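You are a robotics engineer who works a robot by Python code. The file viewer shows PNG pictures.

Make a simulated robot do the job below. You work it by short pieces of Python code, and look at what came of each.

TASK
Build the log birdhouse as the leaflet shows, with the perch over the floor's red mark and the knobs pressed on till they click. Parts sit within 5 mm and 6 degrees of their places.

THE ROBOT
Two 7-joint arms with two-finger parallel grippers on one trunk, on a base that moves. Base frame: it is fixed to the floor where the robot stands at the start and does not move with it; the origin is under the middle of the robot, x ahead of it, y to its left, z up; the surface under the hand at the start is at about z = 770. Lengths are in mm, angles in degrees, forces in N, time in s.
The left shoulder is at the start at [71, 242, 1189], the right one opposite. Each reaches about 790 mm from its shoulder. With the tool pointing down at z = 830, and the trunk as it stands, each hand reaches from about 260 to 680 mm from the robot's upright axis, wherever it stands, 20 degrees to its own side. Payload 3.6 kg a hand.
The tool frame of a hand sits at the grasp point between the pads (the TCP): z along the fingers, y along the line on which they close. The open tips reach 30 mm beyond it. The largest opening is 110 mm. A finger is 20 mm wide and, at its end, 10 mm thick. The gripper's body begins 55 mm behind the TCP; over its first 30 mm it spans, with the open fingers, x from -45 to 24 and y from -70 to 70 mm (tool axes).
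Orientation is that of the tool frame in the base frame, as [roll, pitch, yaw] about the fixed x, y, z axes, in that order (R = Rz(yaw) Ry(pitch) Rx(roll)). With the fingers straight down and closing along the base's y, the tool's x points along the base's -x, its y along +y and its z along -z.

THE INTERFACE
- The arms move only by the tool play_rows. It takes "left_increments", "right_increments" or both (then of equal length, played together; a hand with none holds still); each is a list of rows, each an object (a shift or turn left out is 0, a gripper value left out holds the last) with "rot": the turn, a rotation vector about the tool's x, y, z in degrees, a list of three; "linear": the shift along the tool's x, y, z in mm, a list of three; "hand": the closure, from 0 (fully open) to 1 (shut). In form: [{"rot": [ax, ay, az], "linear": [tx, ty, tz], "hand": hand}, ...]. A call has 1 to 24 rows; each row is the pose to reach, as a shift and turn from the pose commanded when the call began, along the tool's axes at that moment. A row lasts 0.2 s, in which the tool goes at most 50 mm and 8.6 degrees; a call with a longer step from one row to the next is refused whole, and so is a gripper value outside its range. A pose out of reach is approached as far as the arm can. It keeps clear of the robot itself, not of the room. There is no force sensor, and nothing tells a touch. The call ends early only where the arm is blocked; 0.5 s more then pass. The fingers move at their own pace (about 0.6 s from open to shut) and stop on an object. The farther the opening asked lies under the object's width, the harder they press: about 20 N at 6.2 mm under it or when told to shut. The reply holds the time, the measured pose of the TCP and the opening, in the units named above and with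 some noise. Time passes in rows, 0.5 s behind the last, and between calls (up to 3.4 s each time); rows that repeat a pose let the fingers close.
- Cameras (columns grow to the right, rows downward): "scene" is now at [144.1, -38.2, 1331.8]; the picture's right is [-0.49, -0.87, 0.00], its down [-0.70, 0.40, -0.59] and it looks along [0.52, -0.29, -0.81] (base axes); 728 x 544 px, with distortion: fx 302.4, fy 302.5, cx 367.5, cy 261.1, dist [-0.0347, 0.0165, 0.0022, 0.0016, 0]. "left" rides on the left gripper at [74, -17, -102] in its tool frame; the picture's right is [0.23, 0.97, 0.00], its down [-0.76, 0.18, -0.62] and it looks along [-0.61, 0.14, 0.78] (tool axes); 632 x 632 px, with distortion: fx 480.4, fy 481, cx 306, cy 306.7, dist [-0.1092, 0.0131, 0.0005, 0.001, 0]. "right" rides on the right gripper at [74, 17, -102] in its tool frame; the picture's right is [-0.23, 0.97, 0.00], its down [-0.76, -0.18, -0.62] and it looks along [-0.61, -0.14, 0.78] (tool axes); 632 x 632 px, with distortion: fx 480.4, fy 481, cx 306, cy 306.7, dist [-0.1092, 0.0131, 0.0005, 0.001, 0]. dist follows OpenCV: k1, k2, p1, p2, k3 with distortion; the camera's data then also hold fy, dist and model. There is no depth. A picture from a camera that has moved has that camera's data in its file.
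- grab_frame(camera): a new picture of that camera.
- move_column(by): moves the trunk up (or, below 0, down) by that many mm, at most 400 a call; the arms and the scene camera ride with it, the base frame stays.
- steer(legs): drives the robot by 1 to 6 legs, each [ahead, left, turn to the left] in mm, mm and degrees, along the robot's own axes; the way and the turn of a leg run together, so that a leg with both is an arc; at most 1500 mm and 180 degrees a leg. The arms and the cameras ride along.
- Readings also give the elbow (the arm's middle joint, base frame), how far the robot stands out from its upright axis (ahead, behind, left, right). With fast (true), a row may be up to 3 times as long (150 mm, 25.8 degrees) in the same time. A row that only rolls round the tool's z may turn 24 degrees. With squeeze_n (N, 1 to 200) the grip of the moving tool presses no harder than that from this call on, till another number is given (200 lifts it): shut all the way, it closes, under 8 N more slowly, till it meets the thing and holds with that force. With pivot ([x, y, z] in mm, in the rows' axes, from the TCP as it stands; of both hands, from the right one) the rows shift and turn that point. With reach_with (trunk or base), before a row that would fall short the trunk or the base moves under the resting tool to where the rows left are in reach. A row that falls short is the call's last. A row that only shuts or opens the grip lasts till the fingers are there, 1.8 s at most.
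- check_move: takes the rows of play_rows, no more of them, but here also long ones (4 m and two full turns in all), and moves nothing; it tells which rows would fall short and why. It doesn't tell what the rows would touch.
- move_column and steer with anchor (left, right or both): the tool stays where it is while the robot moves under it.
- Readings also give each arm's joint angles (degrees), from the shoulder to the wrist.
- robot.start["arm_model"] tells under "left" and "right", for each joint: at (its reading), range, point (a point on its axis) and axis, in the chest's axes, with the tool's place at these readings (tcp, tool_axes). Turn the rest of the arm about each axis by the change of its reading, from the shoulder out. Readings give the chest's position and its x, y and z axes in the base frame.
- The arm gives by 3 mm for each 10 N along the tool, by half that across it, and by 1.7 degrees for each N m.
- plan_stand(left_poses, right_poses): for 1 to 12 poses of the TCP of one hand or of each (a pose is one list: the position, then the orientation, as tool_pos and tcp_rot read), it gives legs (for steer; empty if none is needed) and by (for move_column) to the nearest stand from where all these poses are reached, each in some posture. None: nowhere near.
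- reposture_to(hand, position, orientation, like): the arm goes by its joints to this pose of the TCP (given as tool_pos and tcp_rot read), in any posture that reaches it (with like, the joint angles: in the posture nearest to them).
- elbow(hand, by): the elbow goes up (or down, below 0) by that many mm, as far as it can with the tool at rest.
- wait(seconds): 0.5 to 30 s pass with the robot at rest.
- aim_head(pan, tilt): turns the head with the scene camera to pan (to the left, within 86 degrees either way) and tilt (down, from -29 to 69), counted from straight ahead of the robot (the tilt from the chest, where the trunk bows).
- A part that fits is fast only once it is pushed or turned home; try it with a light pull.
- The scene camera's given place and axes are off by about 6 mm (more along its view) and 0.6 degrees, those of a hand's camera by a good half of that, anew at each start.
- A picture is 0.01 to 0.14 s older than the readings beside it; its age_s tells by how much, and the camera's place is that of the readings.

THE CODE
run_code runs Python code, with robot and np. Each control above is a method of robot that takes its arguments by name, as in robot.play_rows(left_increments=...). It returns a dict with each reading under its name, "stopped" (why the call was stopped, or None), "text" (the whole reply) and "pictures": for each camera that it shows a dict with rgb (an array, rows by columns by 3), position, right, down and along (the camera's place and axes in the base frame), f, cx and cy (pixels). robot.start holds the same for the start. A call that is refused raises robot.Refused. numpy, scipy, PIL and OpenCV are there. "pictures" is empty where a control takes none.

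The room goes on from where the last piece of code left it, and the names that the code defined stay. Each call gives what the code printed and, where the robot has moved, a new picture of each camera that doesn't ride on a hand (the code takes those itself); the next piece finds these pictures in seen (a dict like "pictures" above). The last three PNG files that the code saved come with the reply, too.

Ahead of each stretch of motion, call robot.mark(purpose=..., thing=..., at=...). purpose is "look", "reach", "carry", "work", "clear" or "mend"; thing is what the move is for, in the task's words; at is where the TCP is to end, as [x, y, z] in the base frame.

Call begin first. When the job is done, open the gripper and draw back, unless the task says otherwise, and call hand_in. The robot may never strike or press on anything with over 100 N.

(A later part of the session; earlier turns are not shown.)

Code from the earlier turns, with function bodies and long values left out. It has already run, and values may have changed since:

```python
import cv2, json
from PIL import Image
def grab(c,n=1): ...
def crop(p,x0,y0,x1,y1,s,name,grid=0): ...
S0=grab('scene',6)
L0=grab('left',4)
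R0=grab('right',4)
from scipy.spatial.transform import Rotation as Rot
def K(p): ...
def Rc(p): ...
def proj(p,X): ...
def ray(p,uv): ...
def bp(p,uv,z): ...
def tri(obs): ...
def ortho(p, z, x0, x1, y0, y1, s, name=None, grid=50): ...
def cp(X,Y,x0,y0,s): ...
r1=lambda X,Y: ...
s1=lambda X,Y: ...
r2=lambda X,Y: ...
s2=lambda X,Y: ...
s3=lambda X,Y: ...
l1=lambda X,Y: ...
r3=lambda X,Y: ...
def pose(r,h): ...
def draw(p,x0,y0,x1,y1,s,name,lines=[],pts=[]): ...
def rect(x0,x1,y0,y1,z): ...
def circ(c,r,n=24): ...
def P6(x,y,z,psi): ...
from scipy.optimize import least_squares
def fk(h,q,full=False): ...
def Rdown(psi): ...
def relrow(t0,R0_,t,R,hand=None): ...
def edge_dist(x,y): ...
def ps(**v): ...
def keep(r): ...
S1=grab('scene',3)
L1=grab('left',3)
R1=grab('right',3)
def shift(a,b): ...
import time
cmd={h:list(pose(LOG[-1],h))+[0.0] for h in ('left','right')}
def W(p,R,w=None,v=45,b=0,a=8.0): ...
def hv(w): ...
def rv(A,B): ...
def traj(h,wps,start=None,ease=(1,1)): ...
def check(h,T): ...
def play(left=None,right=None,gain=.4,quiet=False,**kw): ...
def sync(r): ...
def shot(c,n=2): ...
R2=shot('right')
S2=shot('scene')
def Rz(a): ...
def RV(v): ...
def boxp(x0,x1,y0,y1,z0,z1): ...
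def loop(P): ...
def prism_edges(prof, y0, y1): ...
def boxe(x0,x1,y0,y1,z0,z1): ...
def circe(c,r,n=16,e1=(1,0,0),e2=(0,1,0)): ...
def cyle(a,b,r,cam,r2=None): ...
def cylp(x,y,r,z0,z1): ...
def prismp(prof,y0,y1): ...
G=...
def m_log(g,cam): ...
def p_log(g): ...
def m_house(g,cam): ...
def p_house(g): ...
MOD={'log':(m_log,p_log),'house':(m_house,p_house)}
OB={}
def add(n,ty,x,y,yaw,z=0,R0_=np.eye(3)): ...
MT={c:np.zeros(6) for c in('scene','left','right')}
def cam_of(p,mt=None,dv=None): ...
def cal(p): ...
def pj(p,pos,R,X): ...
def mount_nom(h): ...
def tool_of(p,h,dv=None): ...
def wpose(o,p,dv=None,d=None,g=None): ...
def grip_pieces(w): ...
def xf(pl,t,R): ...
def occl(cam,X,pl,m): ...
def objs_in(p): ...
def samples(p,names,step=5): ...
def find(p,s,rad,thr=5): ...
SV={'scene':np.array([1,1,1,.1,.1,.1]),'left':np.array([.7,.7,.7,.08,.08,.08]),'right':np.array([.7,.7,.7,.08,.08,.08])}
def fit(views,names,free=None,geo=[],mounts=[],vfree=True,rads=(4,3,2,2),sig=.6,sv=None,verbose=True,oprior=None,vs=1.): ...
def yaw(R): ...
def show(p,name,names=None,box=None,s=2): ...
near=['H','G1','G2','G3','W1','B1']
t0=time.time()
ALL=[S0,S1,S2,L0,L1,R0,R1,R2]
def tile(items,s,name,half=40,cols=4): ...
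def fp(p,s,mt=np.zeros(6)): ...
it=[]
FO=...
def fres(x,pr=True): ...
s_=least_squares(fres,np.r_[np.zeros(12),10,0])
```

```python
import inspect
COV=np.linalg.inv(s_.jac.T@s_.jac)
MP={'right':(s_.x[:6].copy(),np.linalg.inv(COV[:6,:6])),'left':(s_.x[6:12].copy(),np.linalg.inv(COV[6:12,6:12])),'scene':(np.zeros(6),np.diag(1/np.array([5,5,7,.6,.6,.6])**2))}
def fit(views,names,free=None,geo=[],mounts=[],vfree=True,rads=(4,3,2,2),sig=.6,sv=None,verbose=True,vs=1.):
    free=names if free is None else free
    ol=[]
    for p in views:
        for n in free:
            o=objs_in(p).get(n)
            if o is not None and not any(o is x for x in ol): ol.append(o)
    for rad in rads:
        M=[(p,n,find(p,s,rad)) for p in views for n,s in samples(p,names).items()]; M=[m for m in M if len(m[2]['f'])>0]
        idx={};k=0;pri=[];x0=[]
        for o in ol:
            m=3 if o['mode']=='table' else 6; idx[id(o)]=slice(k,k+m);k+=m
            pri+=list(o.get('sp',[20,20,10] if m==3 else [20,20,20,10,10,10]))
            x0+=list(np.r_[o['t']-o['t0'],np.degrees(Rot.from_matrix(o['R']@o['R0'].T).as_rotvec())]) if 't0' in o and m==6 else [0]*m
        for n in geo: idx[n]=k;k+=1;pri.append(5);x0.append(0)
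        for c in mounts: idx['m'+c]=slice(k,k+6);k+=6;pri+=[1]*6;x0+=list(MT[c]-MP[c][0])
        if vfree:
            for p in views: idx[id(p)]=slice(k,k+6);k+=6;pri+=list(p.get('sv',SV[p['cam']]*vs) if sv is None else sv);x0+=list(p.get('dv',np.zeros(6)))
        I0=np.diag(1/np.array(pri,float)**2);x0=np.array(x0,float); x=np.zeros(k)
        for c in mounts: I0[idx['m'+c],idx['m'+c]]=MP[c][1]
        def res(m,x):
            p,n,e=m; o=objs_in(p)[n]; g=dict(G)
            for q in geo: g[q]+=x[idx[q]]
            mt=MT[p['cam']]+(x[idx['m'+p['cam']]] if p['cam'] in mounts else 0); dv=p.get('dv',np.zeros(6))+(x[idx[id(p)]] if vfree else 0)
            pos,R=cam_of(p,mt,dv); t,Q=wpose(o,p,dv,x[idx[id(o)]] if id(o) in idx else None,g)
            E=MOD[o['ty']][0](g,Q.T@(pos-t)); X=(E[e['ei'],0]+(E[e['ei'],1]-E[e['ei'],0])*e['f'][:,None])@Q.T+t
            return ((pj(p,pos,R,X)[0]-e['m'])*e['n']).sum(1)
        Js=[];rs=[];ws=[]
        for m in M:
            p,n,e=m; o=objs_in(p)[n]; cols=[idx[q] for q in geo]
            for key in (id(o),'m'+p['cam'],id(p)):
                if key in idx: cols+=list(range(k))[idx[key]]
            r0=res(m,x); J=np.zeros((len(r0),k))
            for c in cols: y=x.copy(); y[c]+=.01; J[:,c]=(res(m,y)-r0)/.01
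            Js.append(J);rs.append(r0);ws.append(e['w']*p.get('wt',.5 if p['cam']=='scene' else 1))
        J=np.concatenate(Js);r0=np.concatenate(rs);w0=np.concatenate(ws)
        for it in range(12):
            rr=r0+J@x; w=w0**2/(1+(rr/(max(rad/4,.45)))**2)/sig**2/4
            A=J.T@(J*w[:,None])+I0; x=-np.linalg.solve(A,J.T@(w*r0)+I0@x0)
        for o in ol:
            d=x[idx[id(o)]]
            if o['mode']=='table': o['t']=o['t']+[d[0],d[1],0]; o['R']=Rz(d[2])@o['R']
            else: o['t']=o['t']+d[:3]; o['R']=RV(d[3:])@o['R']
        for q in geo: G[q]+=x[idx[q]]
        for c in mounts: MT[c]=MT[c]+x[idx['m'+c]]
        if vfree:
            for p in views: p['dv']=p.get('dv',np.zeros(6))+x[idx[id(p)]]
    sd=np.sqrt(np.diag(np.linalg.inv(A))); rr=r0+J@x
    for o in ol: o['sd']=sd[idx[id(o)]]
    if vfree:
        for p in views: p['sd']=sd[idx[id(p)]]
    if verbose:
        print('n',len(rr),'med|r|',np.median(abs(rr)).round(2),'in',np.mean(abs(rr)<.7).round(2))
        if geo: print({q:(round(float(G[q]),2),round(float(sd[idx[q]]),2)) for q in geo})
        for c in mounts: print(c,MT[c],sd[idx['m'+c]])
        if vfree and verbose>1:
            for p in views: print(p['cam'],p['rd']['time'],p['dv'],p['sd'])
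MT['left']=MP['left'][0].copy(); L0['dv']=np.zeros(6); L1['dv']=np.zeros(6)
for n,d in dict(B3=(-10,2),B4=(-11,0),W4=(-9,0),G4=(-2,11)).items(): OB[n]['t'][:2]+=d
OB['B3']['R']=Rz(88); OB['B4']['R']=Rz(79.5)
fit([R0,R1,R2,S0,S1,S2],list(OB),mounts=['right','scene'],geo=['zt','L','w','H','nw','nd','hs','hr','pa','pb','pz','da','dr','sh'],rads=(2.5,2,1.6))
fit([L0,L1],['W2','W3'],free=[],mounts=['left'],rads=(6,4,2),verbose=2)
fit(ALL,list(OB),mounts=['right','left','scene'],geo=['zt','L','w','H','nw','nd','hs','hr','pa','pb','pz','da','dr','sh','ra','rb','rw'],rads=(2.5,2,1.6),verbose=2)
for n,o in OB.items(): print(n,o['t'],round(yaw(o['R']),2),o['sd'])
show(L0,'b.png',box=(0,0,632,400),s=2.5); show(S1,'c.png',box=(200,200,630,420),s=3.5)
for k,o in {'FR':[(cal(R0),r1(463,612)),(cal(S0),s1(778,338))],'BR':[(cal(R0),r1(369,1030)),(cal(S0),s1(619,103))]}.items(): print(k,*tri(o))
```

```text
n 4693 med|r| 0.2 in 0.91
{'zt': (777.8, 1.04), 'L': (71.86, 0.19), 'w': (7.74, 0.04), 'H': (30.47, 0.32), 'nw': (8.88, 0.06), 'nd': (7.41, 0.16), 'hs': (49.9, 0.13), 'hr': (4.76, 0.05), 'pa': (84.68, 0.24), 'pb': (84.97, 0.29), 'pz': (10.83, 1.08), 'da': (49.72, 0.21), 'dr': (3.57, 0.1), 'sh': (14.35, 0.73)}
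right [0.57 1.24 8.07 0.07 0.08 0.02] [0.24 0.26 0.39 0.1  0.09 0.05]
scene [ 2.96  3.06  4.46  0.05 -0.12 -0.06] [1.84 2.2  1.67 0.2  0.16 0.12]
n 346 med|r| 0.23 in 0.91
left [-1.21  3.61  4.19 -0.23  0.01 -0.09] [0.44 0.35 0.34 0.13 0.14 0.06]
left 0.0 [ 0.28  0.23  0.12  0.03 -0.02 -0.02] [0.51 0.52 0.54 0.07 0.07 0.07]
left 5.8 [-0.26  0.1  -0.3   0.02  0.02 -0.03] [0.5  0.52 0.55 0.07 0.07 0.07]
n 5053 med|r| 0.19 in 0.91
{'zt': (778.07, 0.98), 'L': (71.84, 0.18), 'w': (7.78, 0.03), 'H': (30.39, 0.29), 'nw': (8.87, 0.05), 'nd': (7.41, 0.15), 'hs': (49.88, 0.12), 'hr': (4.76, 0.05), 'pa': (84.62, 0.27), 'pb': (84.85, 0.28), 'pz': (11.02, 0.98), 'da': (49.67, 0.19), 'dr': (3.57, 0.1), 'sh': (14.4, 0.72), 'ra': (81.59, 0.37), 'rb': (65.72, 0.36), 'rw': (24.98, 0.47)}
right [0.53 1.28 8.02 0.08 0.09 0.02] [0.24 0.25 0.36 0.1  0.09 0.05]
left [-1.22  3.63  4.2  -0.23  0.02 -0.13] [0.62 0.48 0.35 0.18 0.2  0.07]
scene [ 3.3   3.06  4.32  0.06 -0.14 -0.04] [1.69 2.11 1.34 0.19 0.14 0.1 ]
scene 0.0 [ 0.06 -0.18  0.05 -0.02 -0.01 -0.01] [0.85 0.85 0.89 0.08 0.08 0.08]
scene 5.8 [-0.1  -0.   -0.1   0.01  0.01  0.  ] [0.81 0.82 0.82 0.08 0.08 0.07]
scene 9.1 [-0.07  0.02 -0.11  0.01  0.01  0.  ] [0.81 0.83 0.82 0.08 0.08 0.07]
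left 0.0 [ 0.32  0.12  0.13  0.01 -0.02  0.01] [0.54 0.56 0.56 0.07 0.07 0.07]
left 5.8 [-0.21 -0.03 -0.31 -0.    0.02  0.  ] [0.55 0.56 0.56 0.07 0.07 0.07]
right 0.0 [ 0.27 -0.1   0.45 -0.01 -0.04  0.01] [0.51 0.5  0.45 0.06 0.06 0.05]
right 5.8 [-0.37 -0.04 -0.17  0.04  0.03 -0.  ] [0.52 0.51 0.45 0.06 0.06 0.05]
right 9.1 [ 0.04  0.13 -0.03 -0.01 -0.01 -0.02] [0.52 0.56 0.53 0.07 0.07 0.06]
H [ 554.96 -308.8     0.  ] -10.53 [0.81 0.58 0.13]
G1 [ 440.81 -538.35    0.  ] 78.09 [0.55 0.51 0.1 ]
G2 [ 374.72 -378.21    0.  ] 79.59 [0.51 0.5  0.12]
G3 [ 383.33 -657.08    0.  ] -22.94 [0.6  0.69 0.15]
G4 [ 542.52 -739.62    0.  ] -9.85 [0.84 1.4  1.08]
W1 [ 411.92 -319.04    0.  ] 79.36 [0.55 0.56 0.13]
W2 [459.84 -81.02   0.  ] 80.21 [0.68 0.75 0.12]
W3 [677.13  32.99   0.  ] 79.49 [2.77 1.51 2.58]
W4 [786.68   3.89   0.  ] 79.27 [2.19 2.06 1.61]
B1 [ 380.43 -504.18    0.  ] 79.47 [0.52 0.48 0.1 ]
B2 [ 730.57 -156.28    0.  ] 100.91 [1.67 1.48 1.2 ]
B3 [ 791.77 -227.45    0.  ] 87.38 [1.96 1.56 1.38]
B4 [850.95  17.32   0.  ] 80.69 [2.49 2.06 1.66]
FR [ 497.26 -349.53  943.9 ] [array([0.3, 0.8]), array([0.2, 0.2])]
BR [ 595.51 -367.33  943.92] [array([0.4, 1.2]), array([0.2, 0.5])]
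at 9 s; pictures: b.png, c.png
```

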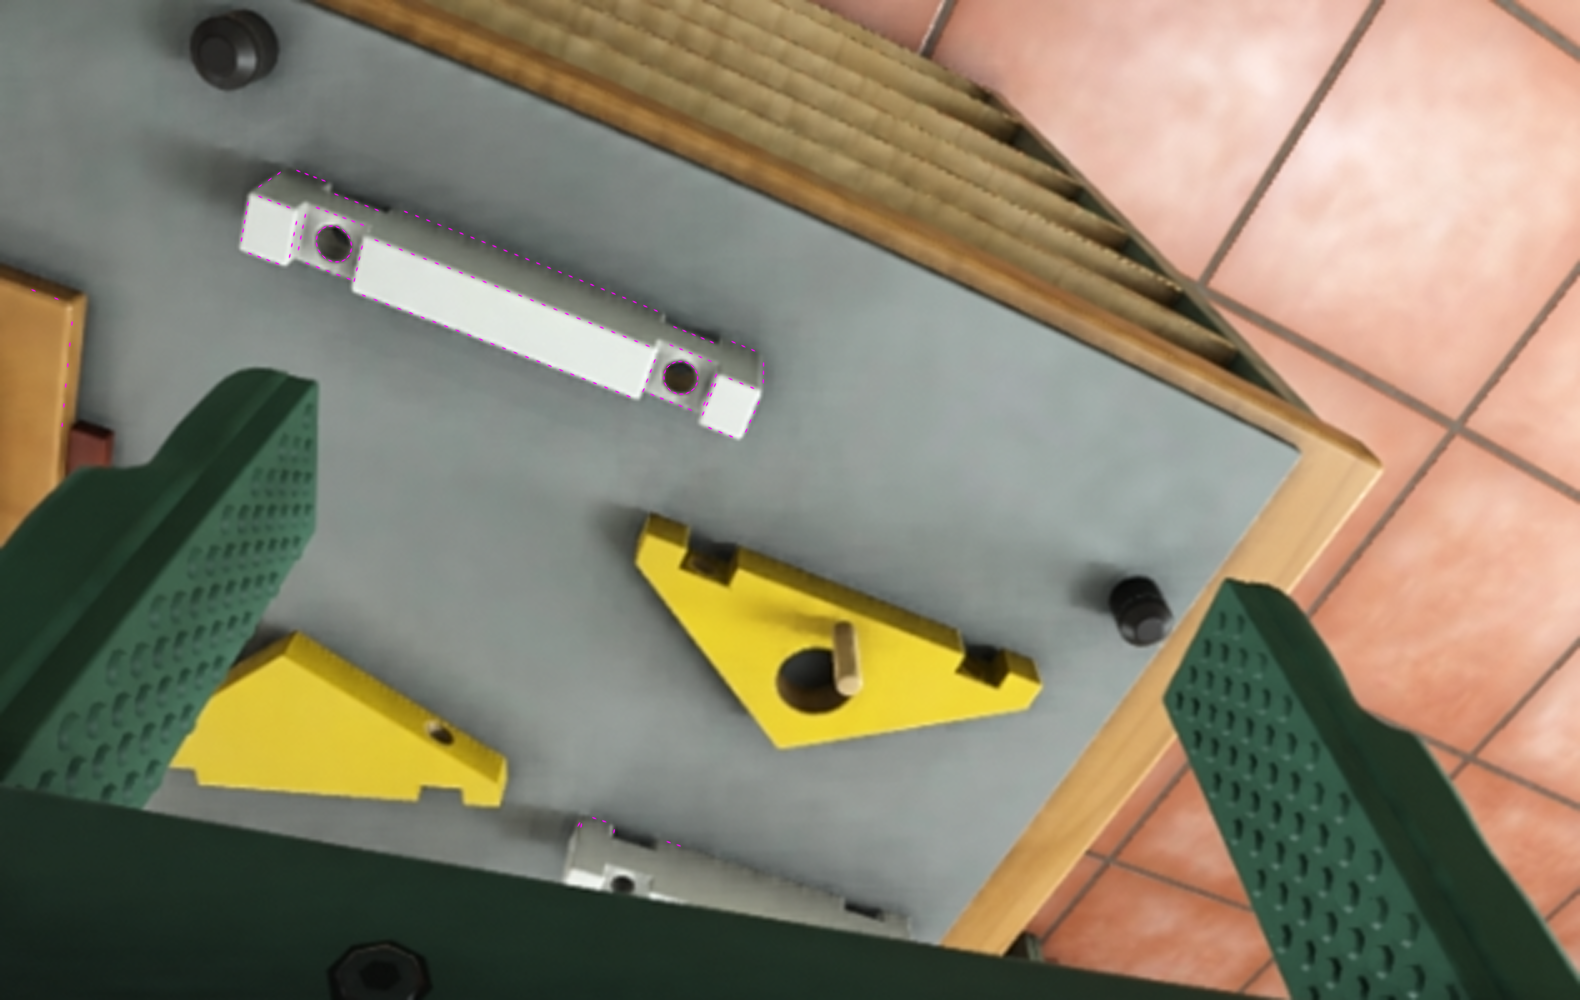

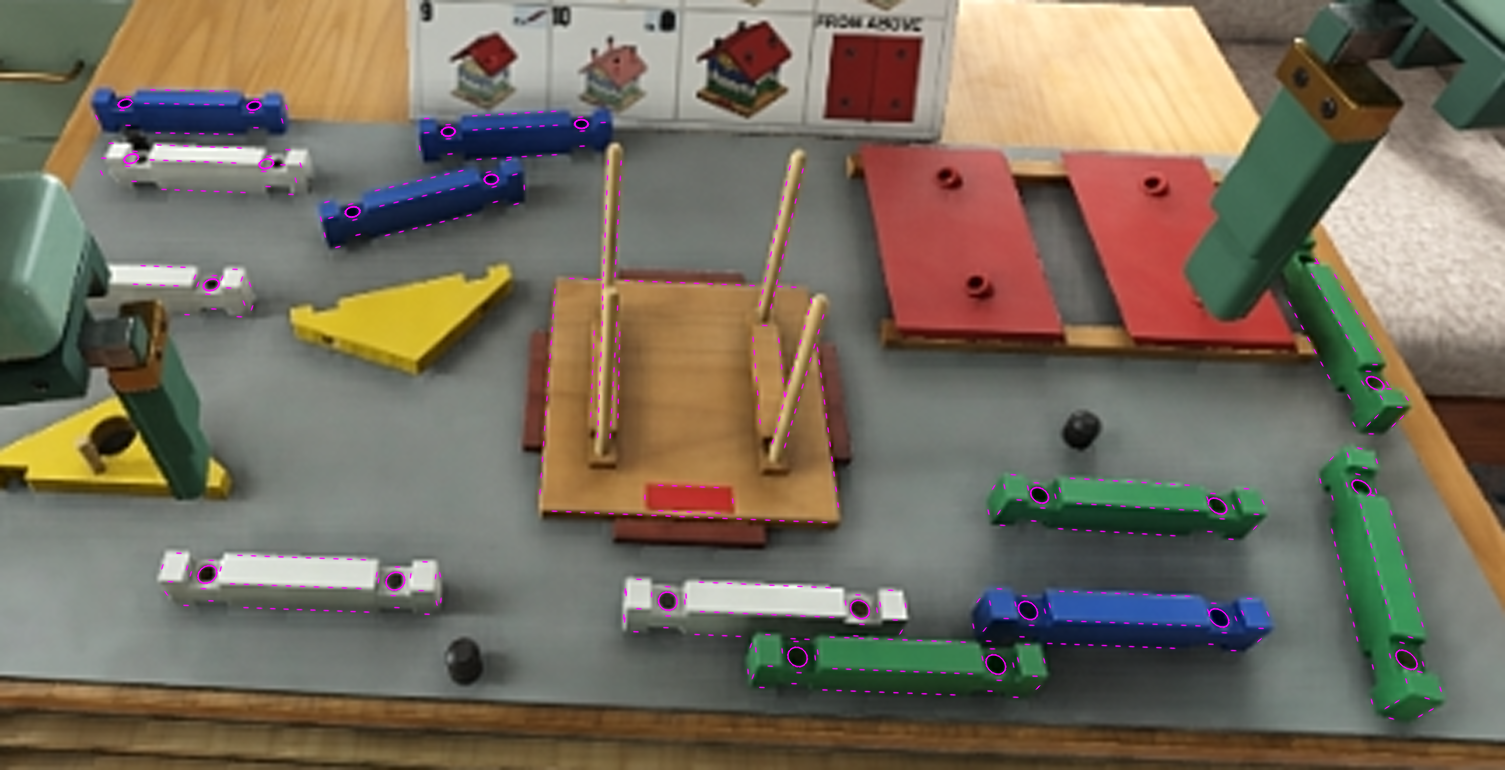

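```python
G.update(dz=167.,hs=50.,da=50.,pa=85.,pb=85.,pz=11.5,sh=15.)
OB['W4']['t'][1]-=6
def vsync(p):
    h=p['cam']; cmd[h][0],cmd[h][1]=tool_of(p,h)
def snap(h,n=2):
    p=shot(h,n); p['objs']=dict(OB); return p
def wp_of(n):
    o=OB[n]; return o['t']+[0,0,G['zt']],o['R']
def attach(n,h):
    t,R=wp_of(n); tt,RR=cmd[h][0],cmd[h][1]
    OB[n]=dict(ty=OB[n]['ty'],t=RR.T@(t-tt),R=RR.T@R,mode='free',frame=h); return OB[n]
def hpose(u,v,z,yw=0,R=None):
    t,Q=wp_of('H'); return t+Q@np.array([u,v,z],float),Q@(Rz(yw) if R is None else R)
def tool_for(n,T,RT):
    o=OB[n]; R=RT@o['R'].T; return T-R@o['t'],R
def near_yaw(a,ref,per=180): return ref+((a-ref+per/2)%per-per/2)
def psi_of(R): return float(np.degrees(np.arctan2(-R[0,1],R[1,1])))
def log_grasp(n,psi_ref,c=-6,zg=43):
    t,R=wp_of(n); Q=Rdown(near_yaw(yaw(R),psi_ref)); return t+[0,0,zg]-Q[:,0]*c,Q
def grip(h,w,**kw): return [(cmd[h][0],cmd[h][1],hv(w))]
def close_after(T,w): return T+[(T[-1][0],T[-1][1],hv(w))]
vsync(R2); print(cmd['right'][0])
p,Q=log_grasp('G1',80)
T=close_after(traj('right',[W(p+[0,0,28],Q,w=34,v=30,b=10),W(p,Q,v=22)]),6); print(len(T),p)
robot.mark(purpose='reach',thing='green log',at=p.round().tolist())
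r=play(right=T)
R3=snap('right'); print('cam-derived',tool_of(R3,'right')[0]-p)
Image.fromarray(R3['rgb']).save('a.png')
```

```text
[ 441.65 -539.02  882.55]
5 [ 439.57 -544.22  821.07]
NOTE None ["right joints allow a turn about the tool's z of: [180.0, -160.0]"]
11.0 right [ 438.8 -545.1  822.1] err [-0.77 -0.88  1.03] [ 0.08 -0.12  0.11] grip 15.4 q [36.8, 50.0, -43.2, 102.6, 91.7, -110.2, -14.6]
cam-derived [-0.26 -0.07  0.62]
at 11 s; pictures: scene, a.png
```

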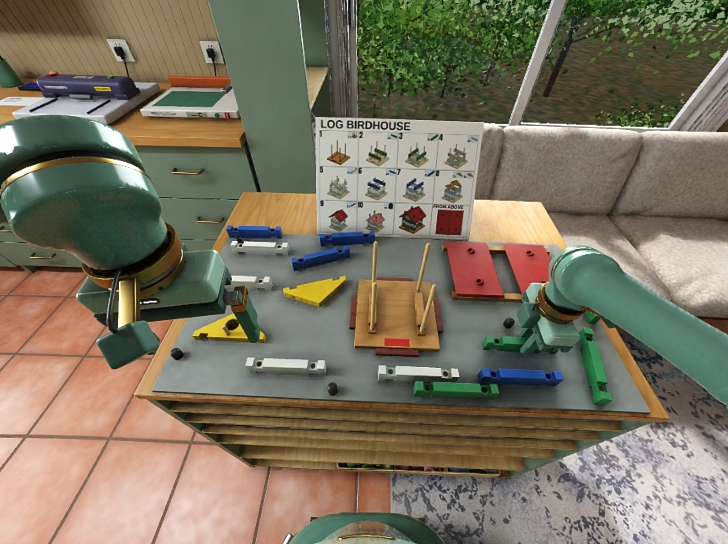

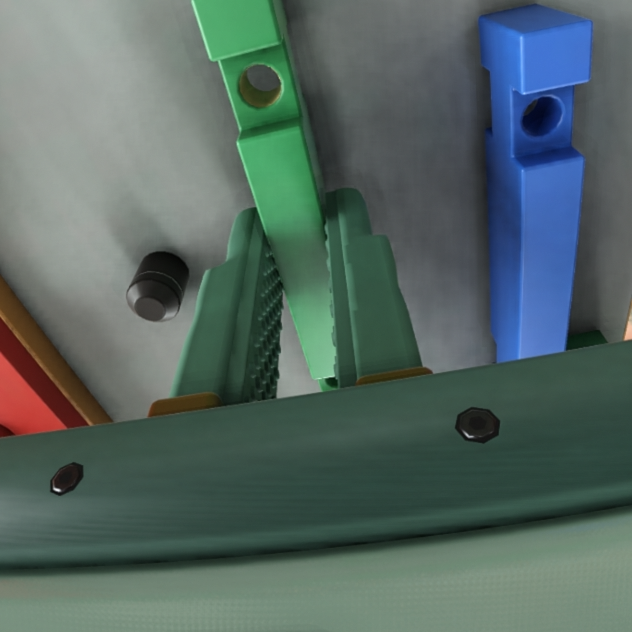

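```python
def held(n,h,p,sp=(3,1,1.5,1.5,1.5,.6),rads=(6,4,2.5,2)):
    vsync(p); o=attach(n,h); p['objs']=dict(OB); o['t0']=o['t'].copy(); o['R0']=o['R'].copy(); o['sp']=list(sp)
    fit([p],[n],vfree=False,rads=rads); rep(n)
def rep(n):
    o=OB[n]; print(n,'in hand',o['t'],Rot.from_matrix(o['R']).as_euler('xyz',degrees=True),'sd',o.get('sd'))
_play=play
held('G1','right',R3)
show(R3,'a.png',['G1','B1'],box=(150,0,632,400),s=3)
T_,RT=hpose(50,0,G['dz']+12,-90); t,Q=tool_for('G1',T_,RT); print(t,psi_of(Q),yaw(wp_of('H')[1]))
```

```text
n 161 med|r| 0.37 in 0.77
G1 in hand [-7.26  0.13 45.25] [-178.68    1.19  179.77] sd [0.25 0.13 0.33 0.24 0.35 0.1 ]
[ 606.2  -311.9  1002.45] -100.76822441828531 -10.534023003089473
at 11 s; pictures: a.png
```

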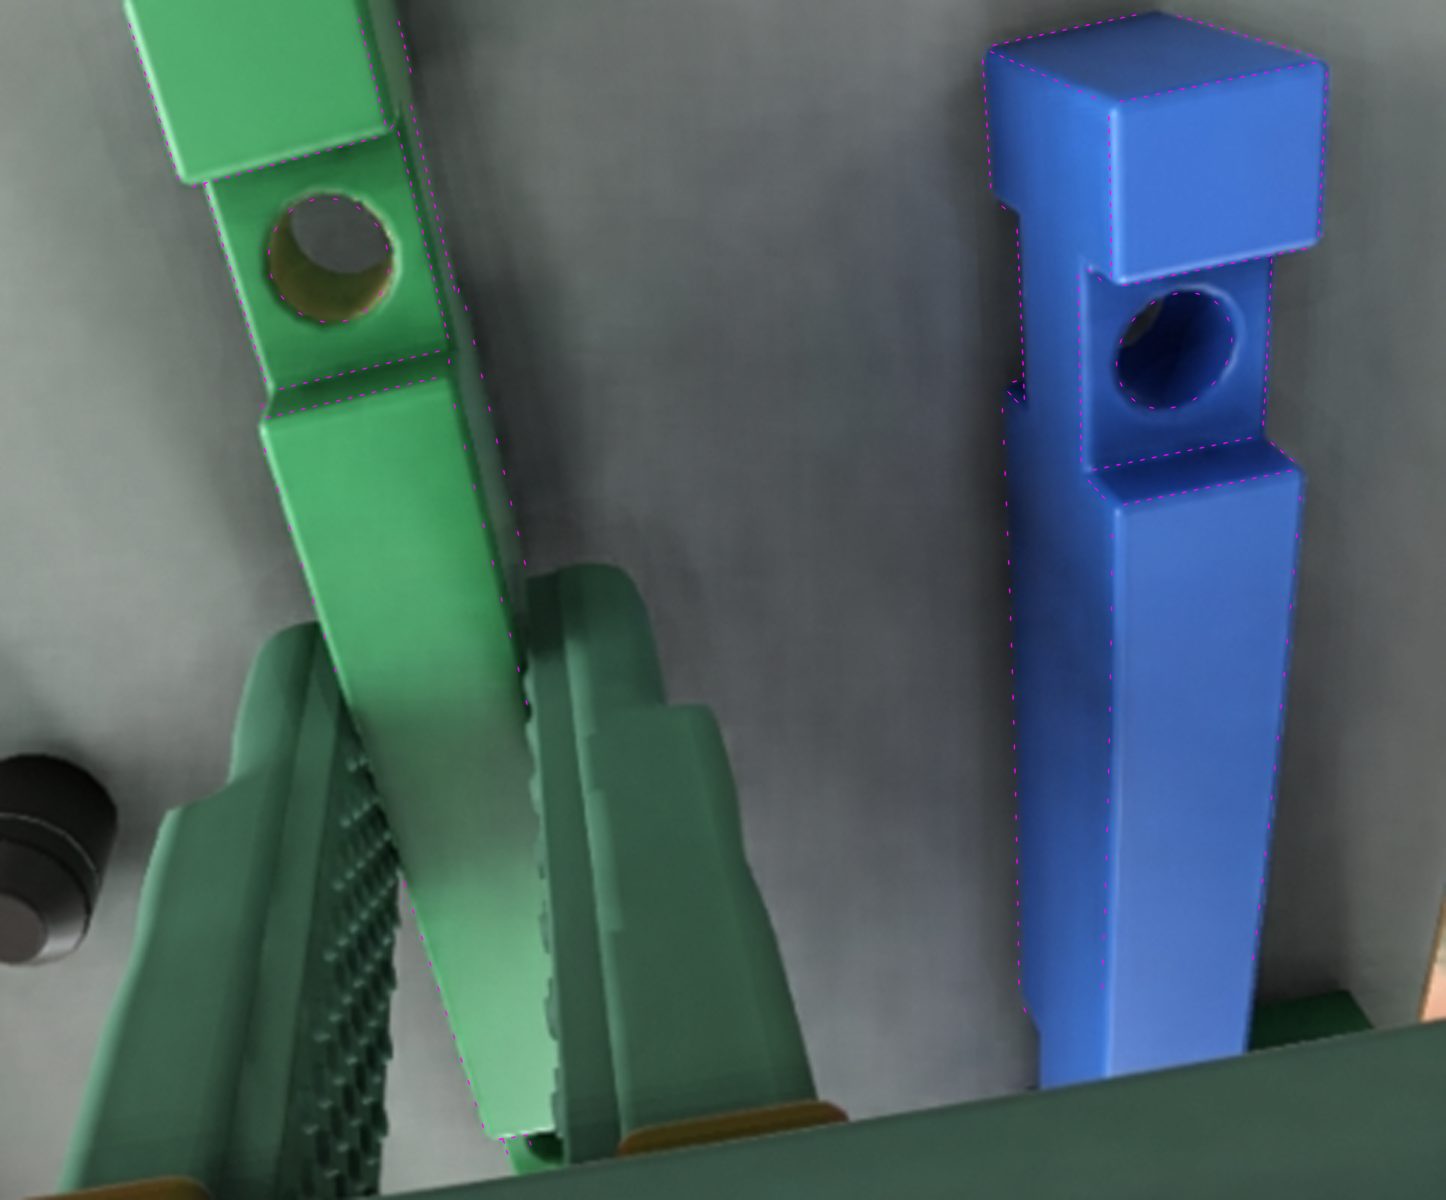

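```python
def reheld(n,p,sp,rads=(4,2.5,2)):
    o=OB[n]; o['t']=o['t0'].copy(); o['R']=o['R0'].copy(); o['sp']=list(sp); fit([p],[n],vfree=False,rads=rads); rep(n)
SPL=(3,.7,.3,.1,.1,.4)
reheld('G1',R3,SPL)
def slot_tool(n,u,v,z,yw,psi_ref):
    best=None
    for k in(0,180):
        t,Q=tool_for(n,*hpose(u,v,z,yw+k)); d=abs(near_yaw(psi_of(Q),psi_ref,360)-psi_ref)
        if best is None or d<best[0]: best=(d,t,Q,yw+k)
    return best[1],best[2]
def play(left=None,right=None,quiet=False,**kw):
    Ts={h:list(T) for h,T in (('left',left),('right',right)) if T}; N=max(len(T) for T in Ts.values())
    for T in Ts.values(): T+= [T[-1]]*(N-len(T))
    nc=int(np.ceil(N/24)); cut=[min(24*i,N) for i in range(nc+1)]
    for a,b in zip(cut[:-1],cut[1:]):
        r=keep(robot.play_rows(**{h+'_increments':[relrow(cmd[h][0],cmd[h][1],p,R,g) for p,R,g in T[a:b]] for h,T in Ts.items()},**kw))
        for h,T in Ts.items(): cmd[h]=[T[b-1][0].copy(),T[b-1][1].copy(),T[b-1][2]]
        odd=[l for l in r['text'].split('\n') if not any(l.startswith(k) for k in ('time','left_','right_','trunk travel','robot x','stands out','chest ','head pan','left joints allow','right joints allow'))]
        if r['stopped'] or odd: print('NOTE',r['stopped'],odd)
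        bad=bool(r['stopped'])
        for h in Ts:
            p=dict(robot.grab_frame(camera=h)['pictures'][h]); p['cam']=h; t,R=tool_of(p,h)
            e=t-cmd[h][0]; er=np.degrees(Rot.from_matrix(R@cmd[h][1].T).as_rotvec())
            if not quiet: print(r['time'],h,t,'err',e,er,'grip',r[h+'_grip_width'],'q',r[h+'_joint angles'])
            if r['stopped'] or np.linalg.norm(e)>8: bad=True; cmd[h][0],cmd[h][1]=t,R
        if bad: raise RuntimeError('fell short / stopped: '+r['text'])
    return r
t,Q=slot_tool('G1',50,0,G['dz']+12,90,80); p0=cmd['right'][0]
T=traj('right',[W([p0[0],p0[1],900],cmd['right'][1],v=40,b=50),W([t[0]-45,t[1]-70,t[2]+18],Q,b=70),W(t,Q,v=30)]); print(len(T),t,check('right',T))
for p_,_,_ in T: print(p_,end='')
robot.mark(purpose='carry',thing='green log',at=slot_tool('G1',50,0,G['pz']+7,90,80)[0].round().tolist())
r=play(right=T)
R4=snap('right'); S4=snap('scene')
show(R4,'a.png',['H','G1'],box=(0,0,632,440),s=2.3); show(S4,'b.png',['H','G1'],box=(320,150,520,370),s=5)
```

```text
n 169 med|r| 0.28 in 0.78
G1 in hand [-5.95  0.07 43.48] [-179.8    -0.28 -179.88] sd [0.09 0.09 0.23 0.09 0.1  0.08]
11 [ 602.92 -323.98 1000.52] every row is in reach
[ 439.31 -544.29  840.81][ 440.82 -542.38  878.84][ 454.23 -525.38  912.51][ 476.16 -497.58  936.83][ 498.83 -468.86  959.48][ 521.49 -440.14  982.12][ 544.82 -409.8  1001.67][ 564.23 -383.03 1010.52][ 580.17 -359.36 1009.62][ 595.34 -335.77 1003.56][ 602.92 -323.98 1000.52]14.4 right [ 603.23 -323.17  997.02] err [ 0.31  0.81 -3.5 ] [-0.03  0.11 -0.17] grip 15.4 q [79.4, 10.0, -59.1, 69.2, 113.9, -135.9, 13.0]
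at 14 s; pictures: scene, a.png, b.png
```

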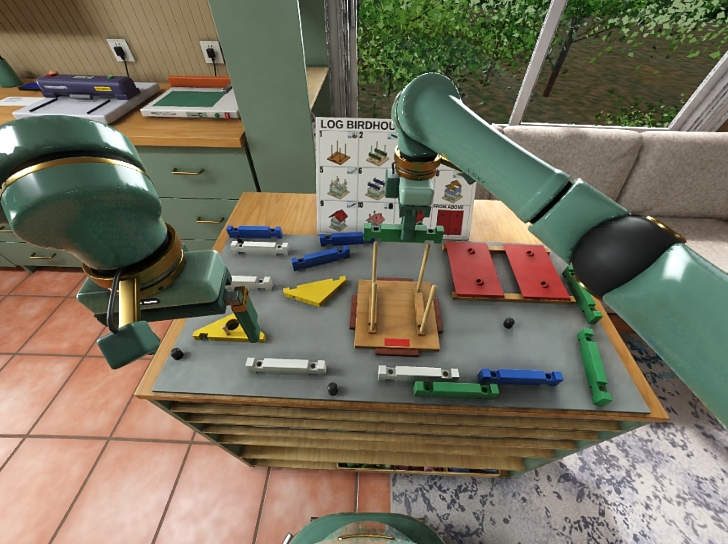

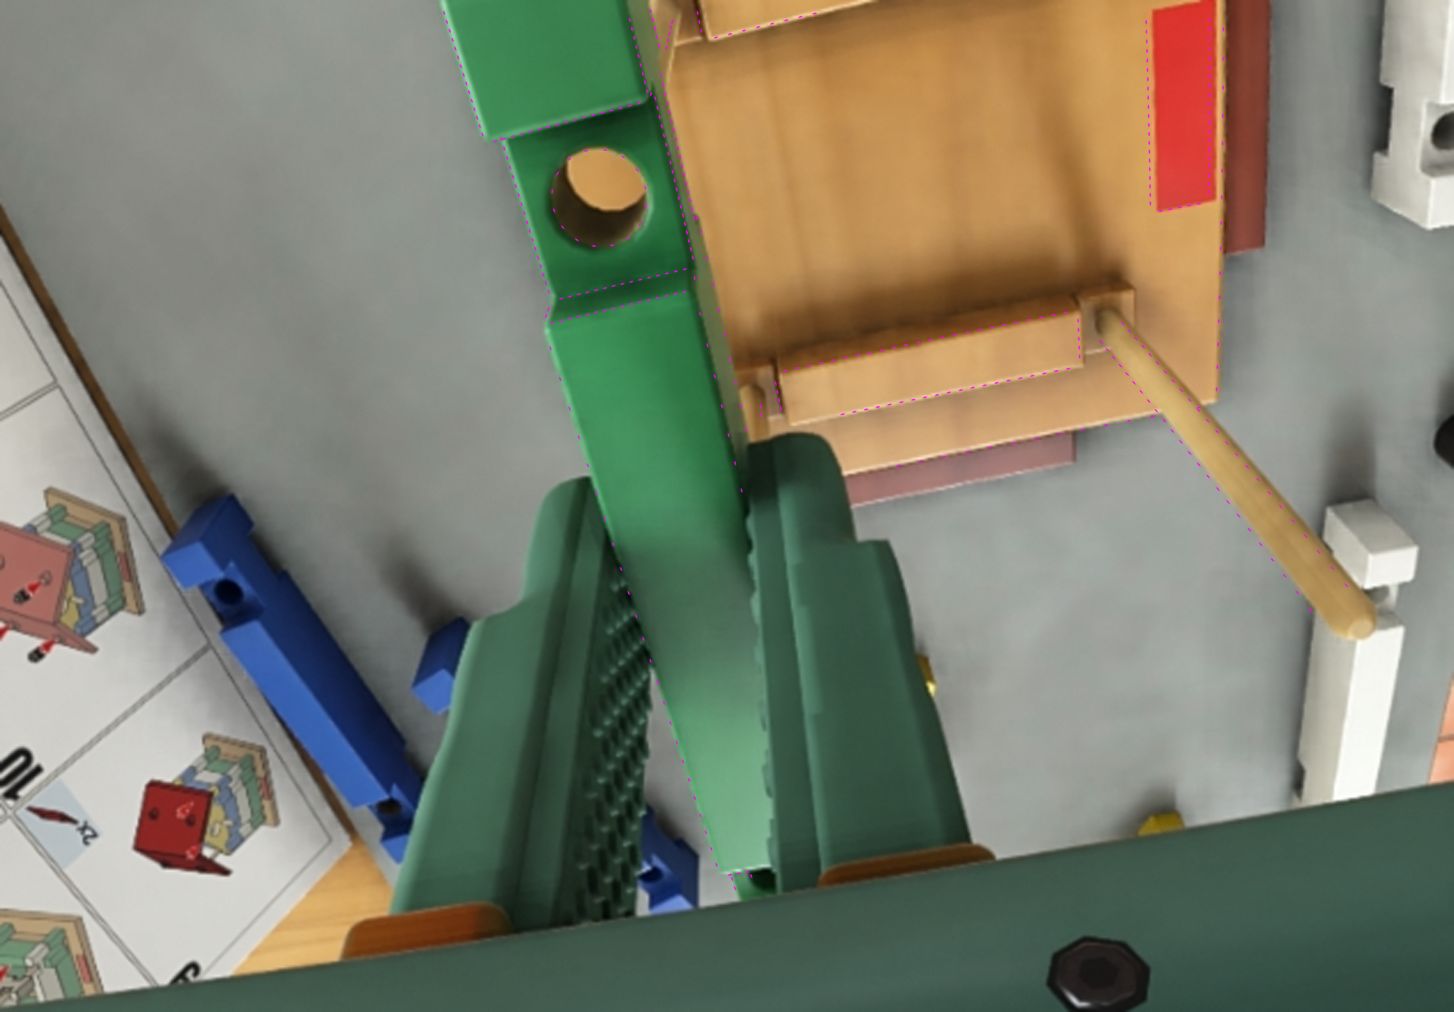

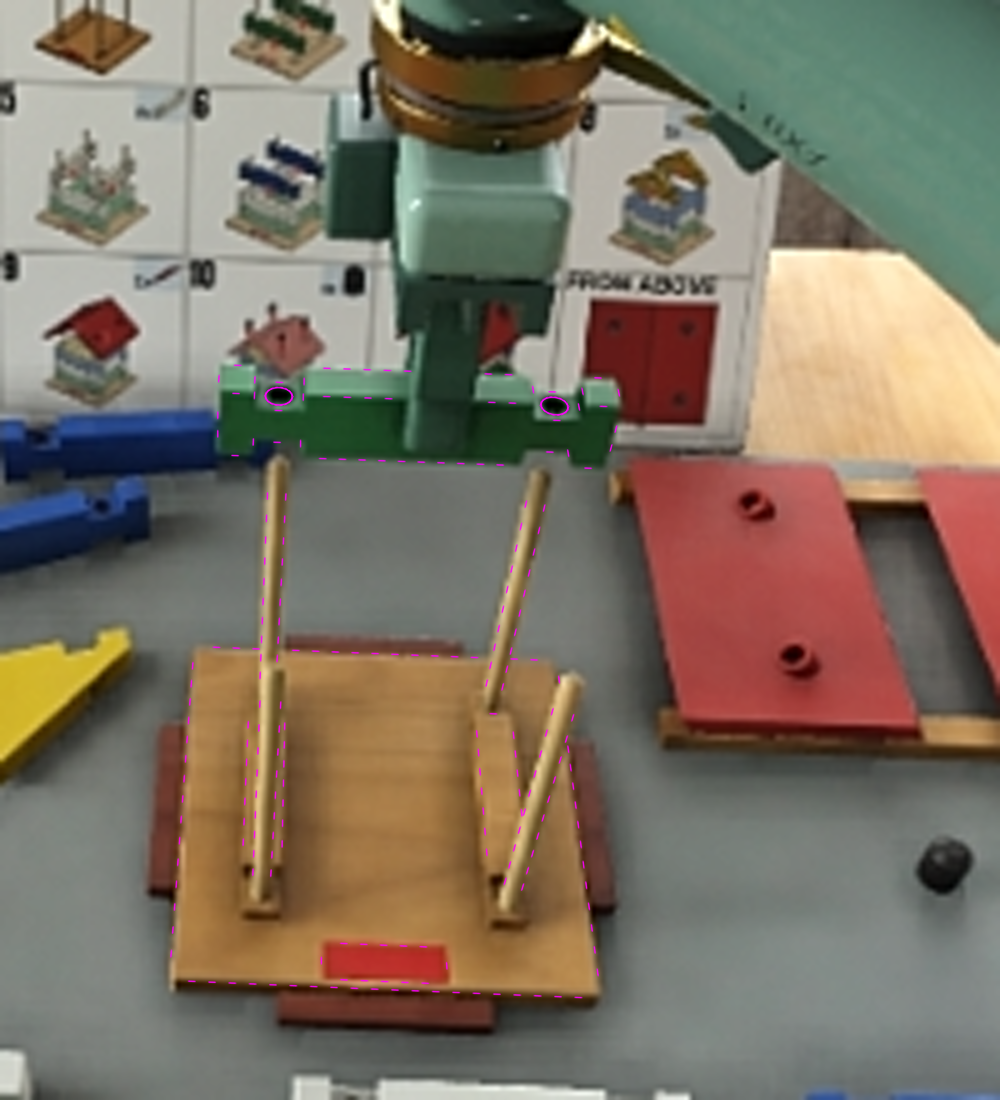

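```python
for p in (R3,): p['objs']=dict(p['objs'])
ALL=[S0,S1,S2,S4,L0,L1,R0,R1,R2,R3,R4]
G1h=OB['G1']
names=[n for n in OB]
fit(ALL,names,free=[n for n in names if n!='G1'],mounts=['right','left','scene'],geo=['zt','pa','pb','pz','da','dr','sh','sw','ra','rb','rw','H','nd','hs'],rads=(3,2,1.6),verbose=2)
print(OB['H']['t'],yaw(OB['H']['R']))
reheld('G1',R4,(3,.7,.5,.2,.3,.4))
def rel_house(n,p):
    t,R=wpose(OB[n],p); T0,Q0=wp_of('H'); return Q0.T@(t-T0),Rot.from_matrix(Q0.T@R).as_euler('xyz',degrees=True)
print(rel_house('G1',R4))
t,Q=wp_of('H'); c=cal(R4)
tip=t+Q@[-50,50,G['dz']]; u=proj(c,tip)[0].astype(int)
draw(c,u[0]-35,u[1]-35,u[0]+35,u[1]+35,12,'a.png',[(circ(tip,2.2),(255,0,255)),(circ(tip-[0,0,4],4),(0,0,255))])
crop(S4,370,140,500,250,9,'b.png')
```

```text
n 6950 med|r| 0.2 in 0.9
{'zt': (777.84, 0.39), 'pa': (84.63, 0.17), 'pb': (84.84, 0.21), 'pz': (10.98, 0.33), 'da': (49.85, 0.12), 'dr': (3.49, 0.07), 'sh': (15.26, 0.51), 'sw': (7.88, 0.1), 'ra': (82.16, 0.25), 'rb': (66.16, 0.23), 'rw': (24.75, 0.33), 'H': (30.3, 0.13), 'nd': (7.35, 0.09), 'hs': (49.91, 0.05)}
right [0.5  1.23 8.24 0.08 0.09 0.  ] [0.13 0.17 0.17 0.06 0.05 0.04]
left [-1.36  3.84  4.23 -0.14  0.07 -0.11] [0.45 0.4  0.35 0.15 0.15 0.07]
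scene [ 3.19  3.37  4.32  0.05 -0.15 -0.09] [1.26 1.46 0.94 0.13 0.11 0.07]
scene 0.0 [ 0.04 -0.28  0.01 -0.03 -0.01 -0.02] [0.82 0.82 0.87 0.07 0.08 0.08]
scene 5.8 [-0.08  0.03 -0.09  0.01  0.01  0.01] [0.77 0.79 0.78 0.07 0.07 0.07]
scene 9.1 [-0.05  0.04 -0.11  0.01  0.01  0.01] [0.77 0.8  0.79 0.07 0.07 0.07]
scene 14.4 [-0.06  0.05  0.    0.01  0.    0.01] [0.77 0.79 0.78 0.07 0.07 0.07]
left 0.0 [ 0.19  0.17  0.08  0.01 -0.02  0.  ] [0.53 0.53 0.55 0.07 0.07 0.07]
left 5.8 [-0.36  0.02 -0.32  0.    0.03  0.  ] [0.53 0.53 0.55 0.07 0.07 0.07]
right 0.0 [ 0.11 -0.12  0.55  0.01 -0.03  0.02] [0.44 0.41 0.39 0.05 0.06 0.04]
right 5.8 [-0.53 -0.05 -0.07  0.05  0.04  0.01] [0.45 0.43 0.39 0.05 0.06 0.04]
right 9.1 [-0.01 -0.   -0.07 -0.01 -0.   -0.  ] [0.23 0.22 0.37 0.07 0.07 0.05]
right 11.0 [ 0.27 -0.38  0.72 -0.02 -0.02 -0.04] [0.22 0.23 0.43 0.07 0.07 0.06]
right 14.4 [ 0.56 -0.32 -0.67 -0.04 -0.05 -0.02] [0.42 0.38 0.47 0.07 0.06 0.06]
[ 554.98 -308.56    0.  ] -10.46363228776639
n 167 med|r| 0.35 in 0.8
G1 in hand [-6.38  0.11 44.15] [-179.87    0.06 -179.83] sd [0.17 0.1  0.27 0.15 0.23 0.09]
(array([ 50.86,   0.66, 174.37]), array([-0.03, -0.26, 89.7 ]))
at 14 s; pictures: a.png, b.png
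```

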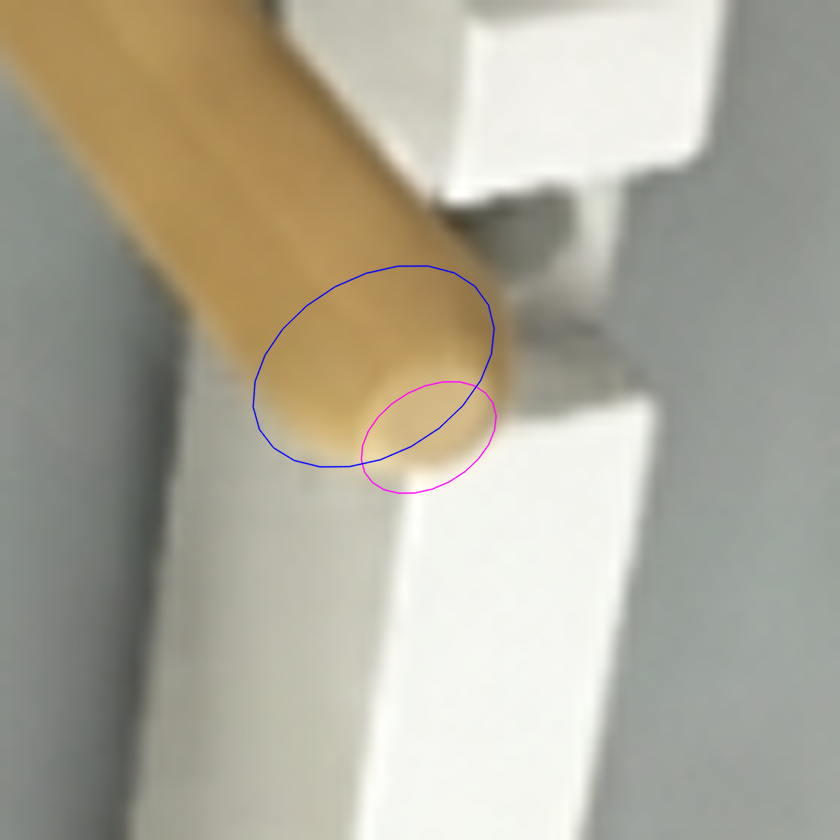

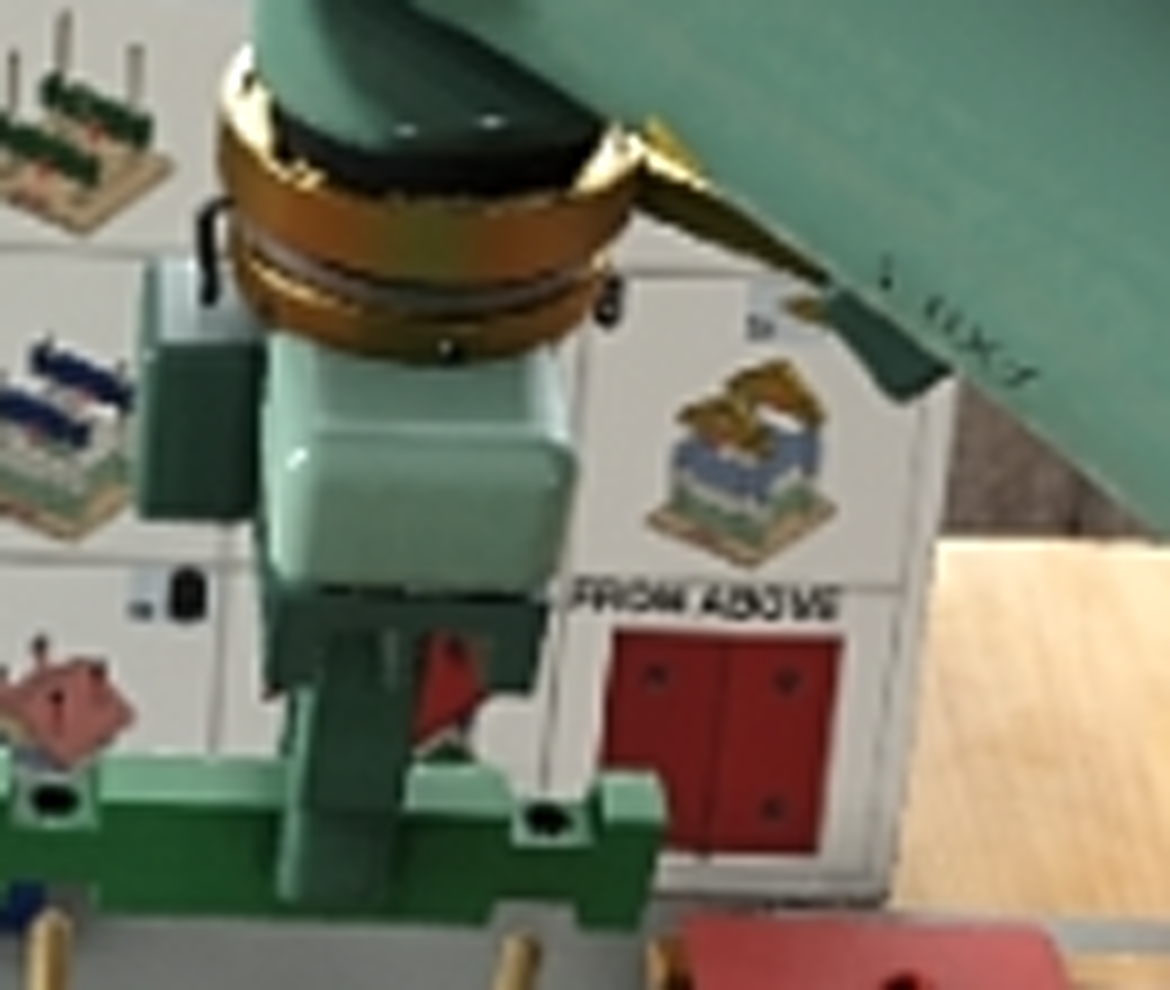

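```python
G.update(dz=165.8,dc=2.,dr=3.75,hs=50.,da=50.,pz=11.2,sh=15.,H=30.2)
def m_house(g,cam):
    z=g['pz']; d=g['da']; E=[loop(rect(-g['pa'],g['pa'],-g['pb'],g['pb'],z)[:4]),loop(rect(-g['ra'],-g['rb'],-g['rw'],g['rw'],z)[:4])]
    for sy in(1,-1):
        l=d-g['nw']; y=sy*d
        E.append(loop(rect(-l,l,y-g['sw'],y+g['sw'],z+g['sh'])[:4]))
        for sx in(1,-1):
            zz=[z+g['s2']+3,g['dz']-45,g['dz']-g['dc']-1]
            for a,b in zip(zz[:-1],zz[1:]): E.append(cyle([sx*d,y,a],[sx*d,y,b],g['dr'],cam))
            E.append(circe([sx*d,y,g['dz']],g['dt'],8))
    return np.concatenate(E)
G['dt']=2.1; MOD['house']=(m_house,p_house)
fit([R4],['H','W1','W2'],free=[],rads=(2.5,2),verbose=2); print(rel_house('G1',R4))
vsync(R4)
t1,Q=slot_tool('G1',50,0,G['dz']+1,90,80); t2,_=slot_tool('G1',50,0,G['dz']-26,90,80); print(t1-cmd['right'][0],np.degrees(rv(cmd['right'][1],Q)))
T=traj('right',[W(t1,Q,v=8,b=2),W(t2,Q,v=9)],ease=(0,0)); print(len(T))
r=play(right=T)
R5=snap('right'); fit([R5],['H','W1','W2'],free=[],rads=(3,2),verbose=2); print(rel_house('G1',R5))
show(R5,'a.png',['H','G1'],box=(0,0,632,440),s=2.3)
```

```text
n 305 med|r| 0.21 in 0.78
right 14.4 [ 1.07 -0.34 -0.38 -0.05  0.01 -0.04] [0.24 0.31 0.35 0.06 0.05 0.04]
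(array([ 51.24,   0.66, 174.61]), array([ 0.04, -0.24, 89.68]))
[-1.29 -0.25 -7.78] [ 0.04  0.24 -0.32]
4
15.7 right [ 604.52 -323.38  962.47] err [1.49 0.49 0.68] [ 0.2  -0.14 -0.19] grip 15.4 q [75.4, 9.8, -58.6, 68.8, 107.4, -131.8, 8.8]
n 251 med|r| 0.34 in 0.82
right 15.7 [-0.74 -0.77  0.88 -0.04  0.14 -0.03] [0.2  0.21 0.36 0.05 0.05 0.04]
(array([ 50.59,  -0.14, 141.26]), array([ 0.03, -0.16, 89.79]))
at 16 s; pictures: scene, a.png
```

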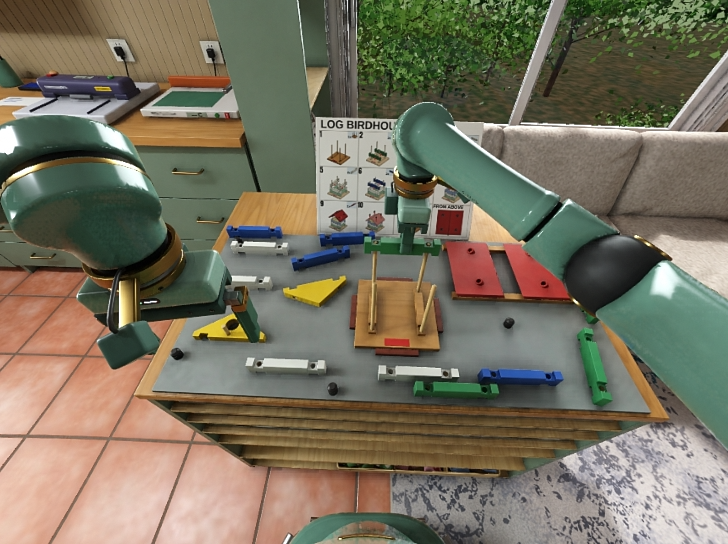

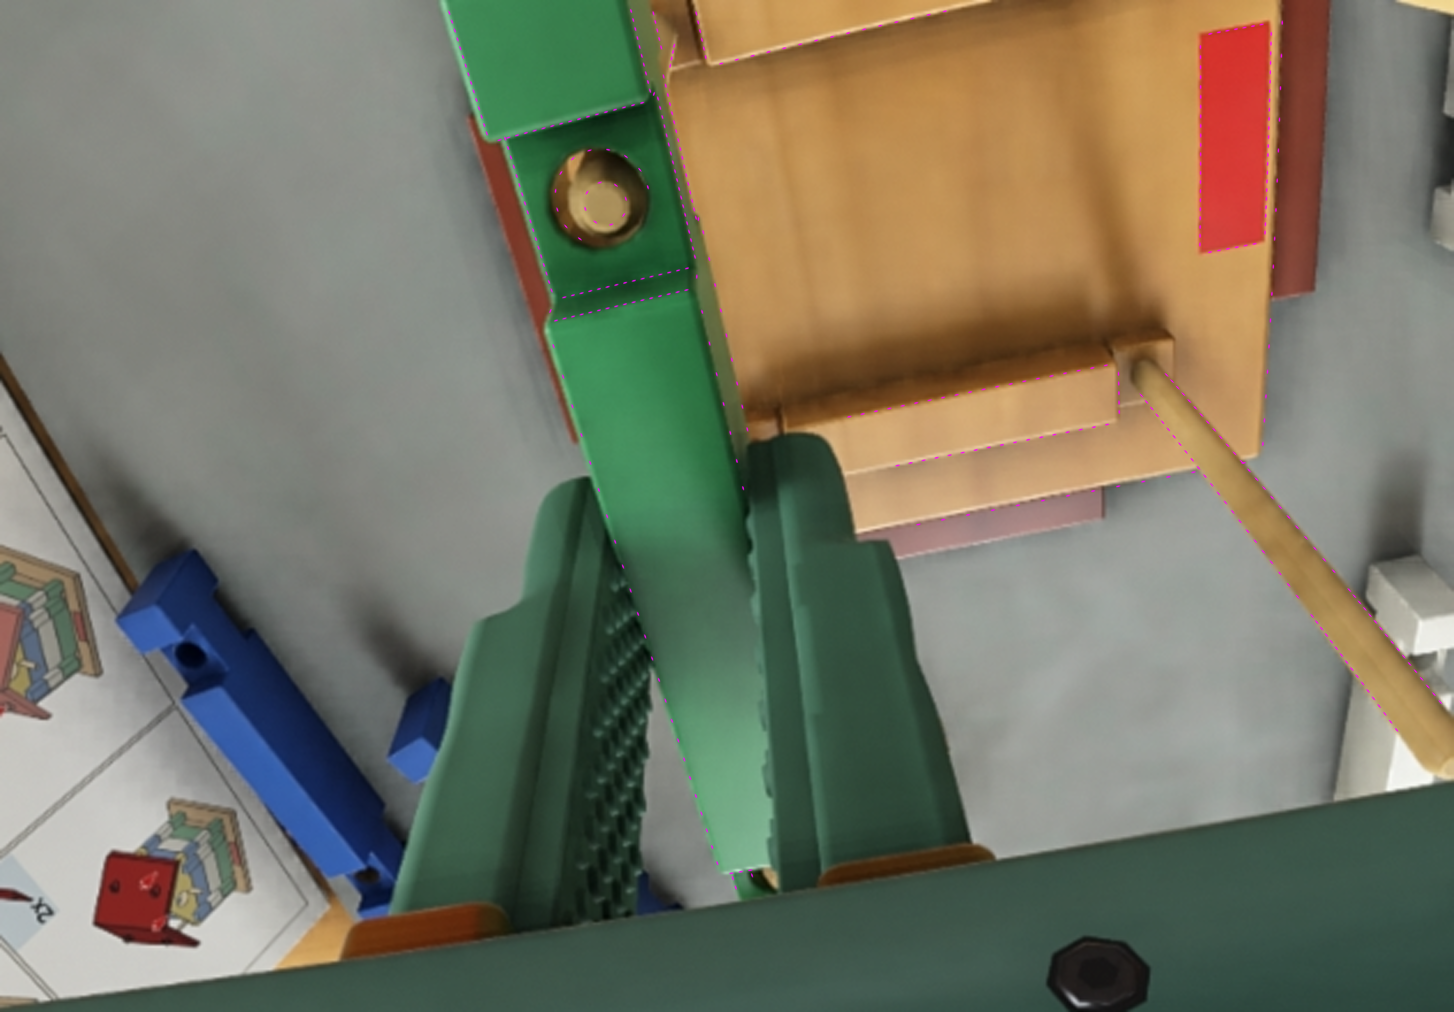

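```python
c=cal(S4); tt,RR=tool_of(R4,'right')
def onplane(c,uv,tt,RR,y):
    d=RR.T@ray(c,uv)[0]; o=RR.T@(c['position']-tt); return o+d*(y-o[1])/d[1]
for nm,X,Y,y in [('brk0',637,212,12),('brk1',825,287,22),('camlow',905,400,28),('camin',822,315,28),('flange hi',640,160,0),('flange lo',612,265,0),('boxlow',135,518,15),('boxtop',143,340,15),('house',575,460,50),('flangeL',220,140,0)]:
    print(nm,onplane(c,cp(X,Y,370,140,9),tt,RR,y))
```

```text
brk0 [  32.74   12.   -120.91]
brk1 [  62.84   22.   -114.72]
camlow [ 78.84  28.   -98.34]
camin [  61.68   28.   -113.23]
flange hi [  34.22    0.   -123.6 ]
flange lo [  33.22    0.   -104.32]
boxlow [-44.58  15.   -59.53]
boxtop [-45.4   15.   -95.51]
house [ 22.47  50.   -98.81]
flangeL [ -34.57    0.   -124.14]
at 16 s; pictures: none, as the robot has not moved
```

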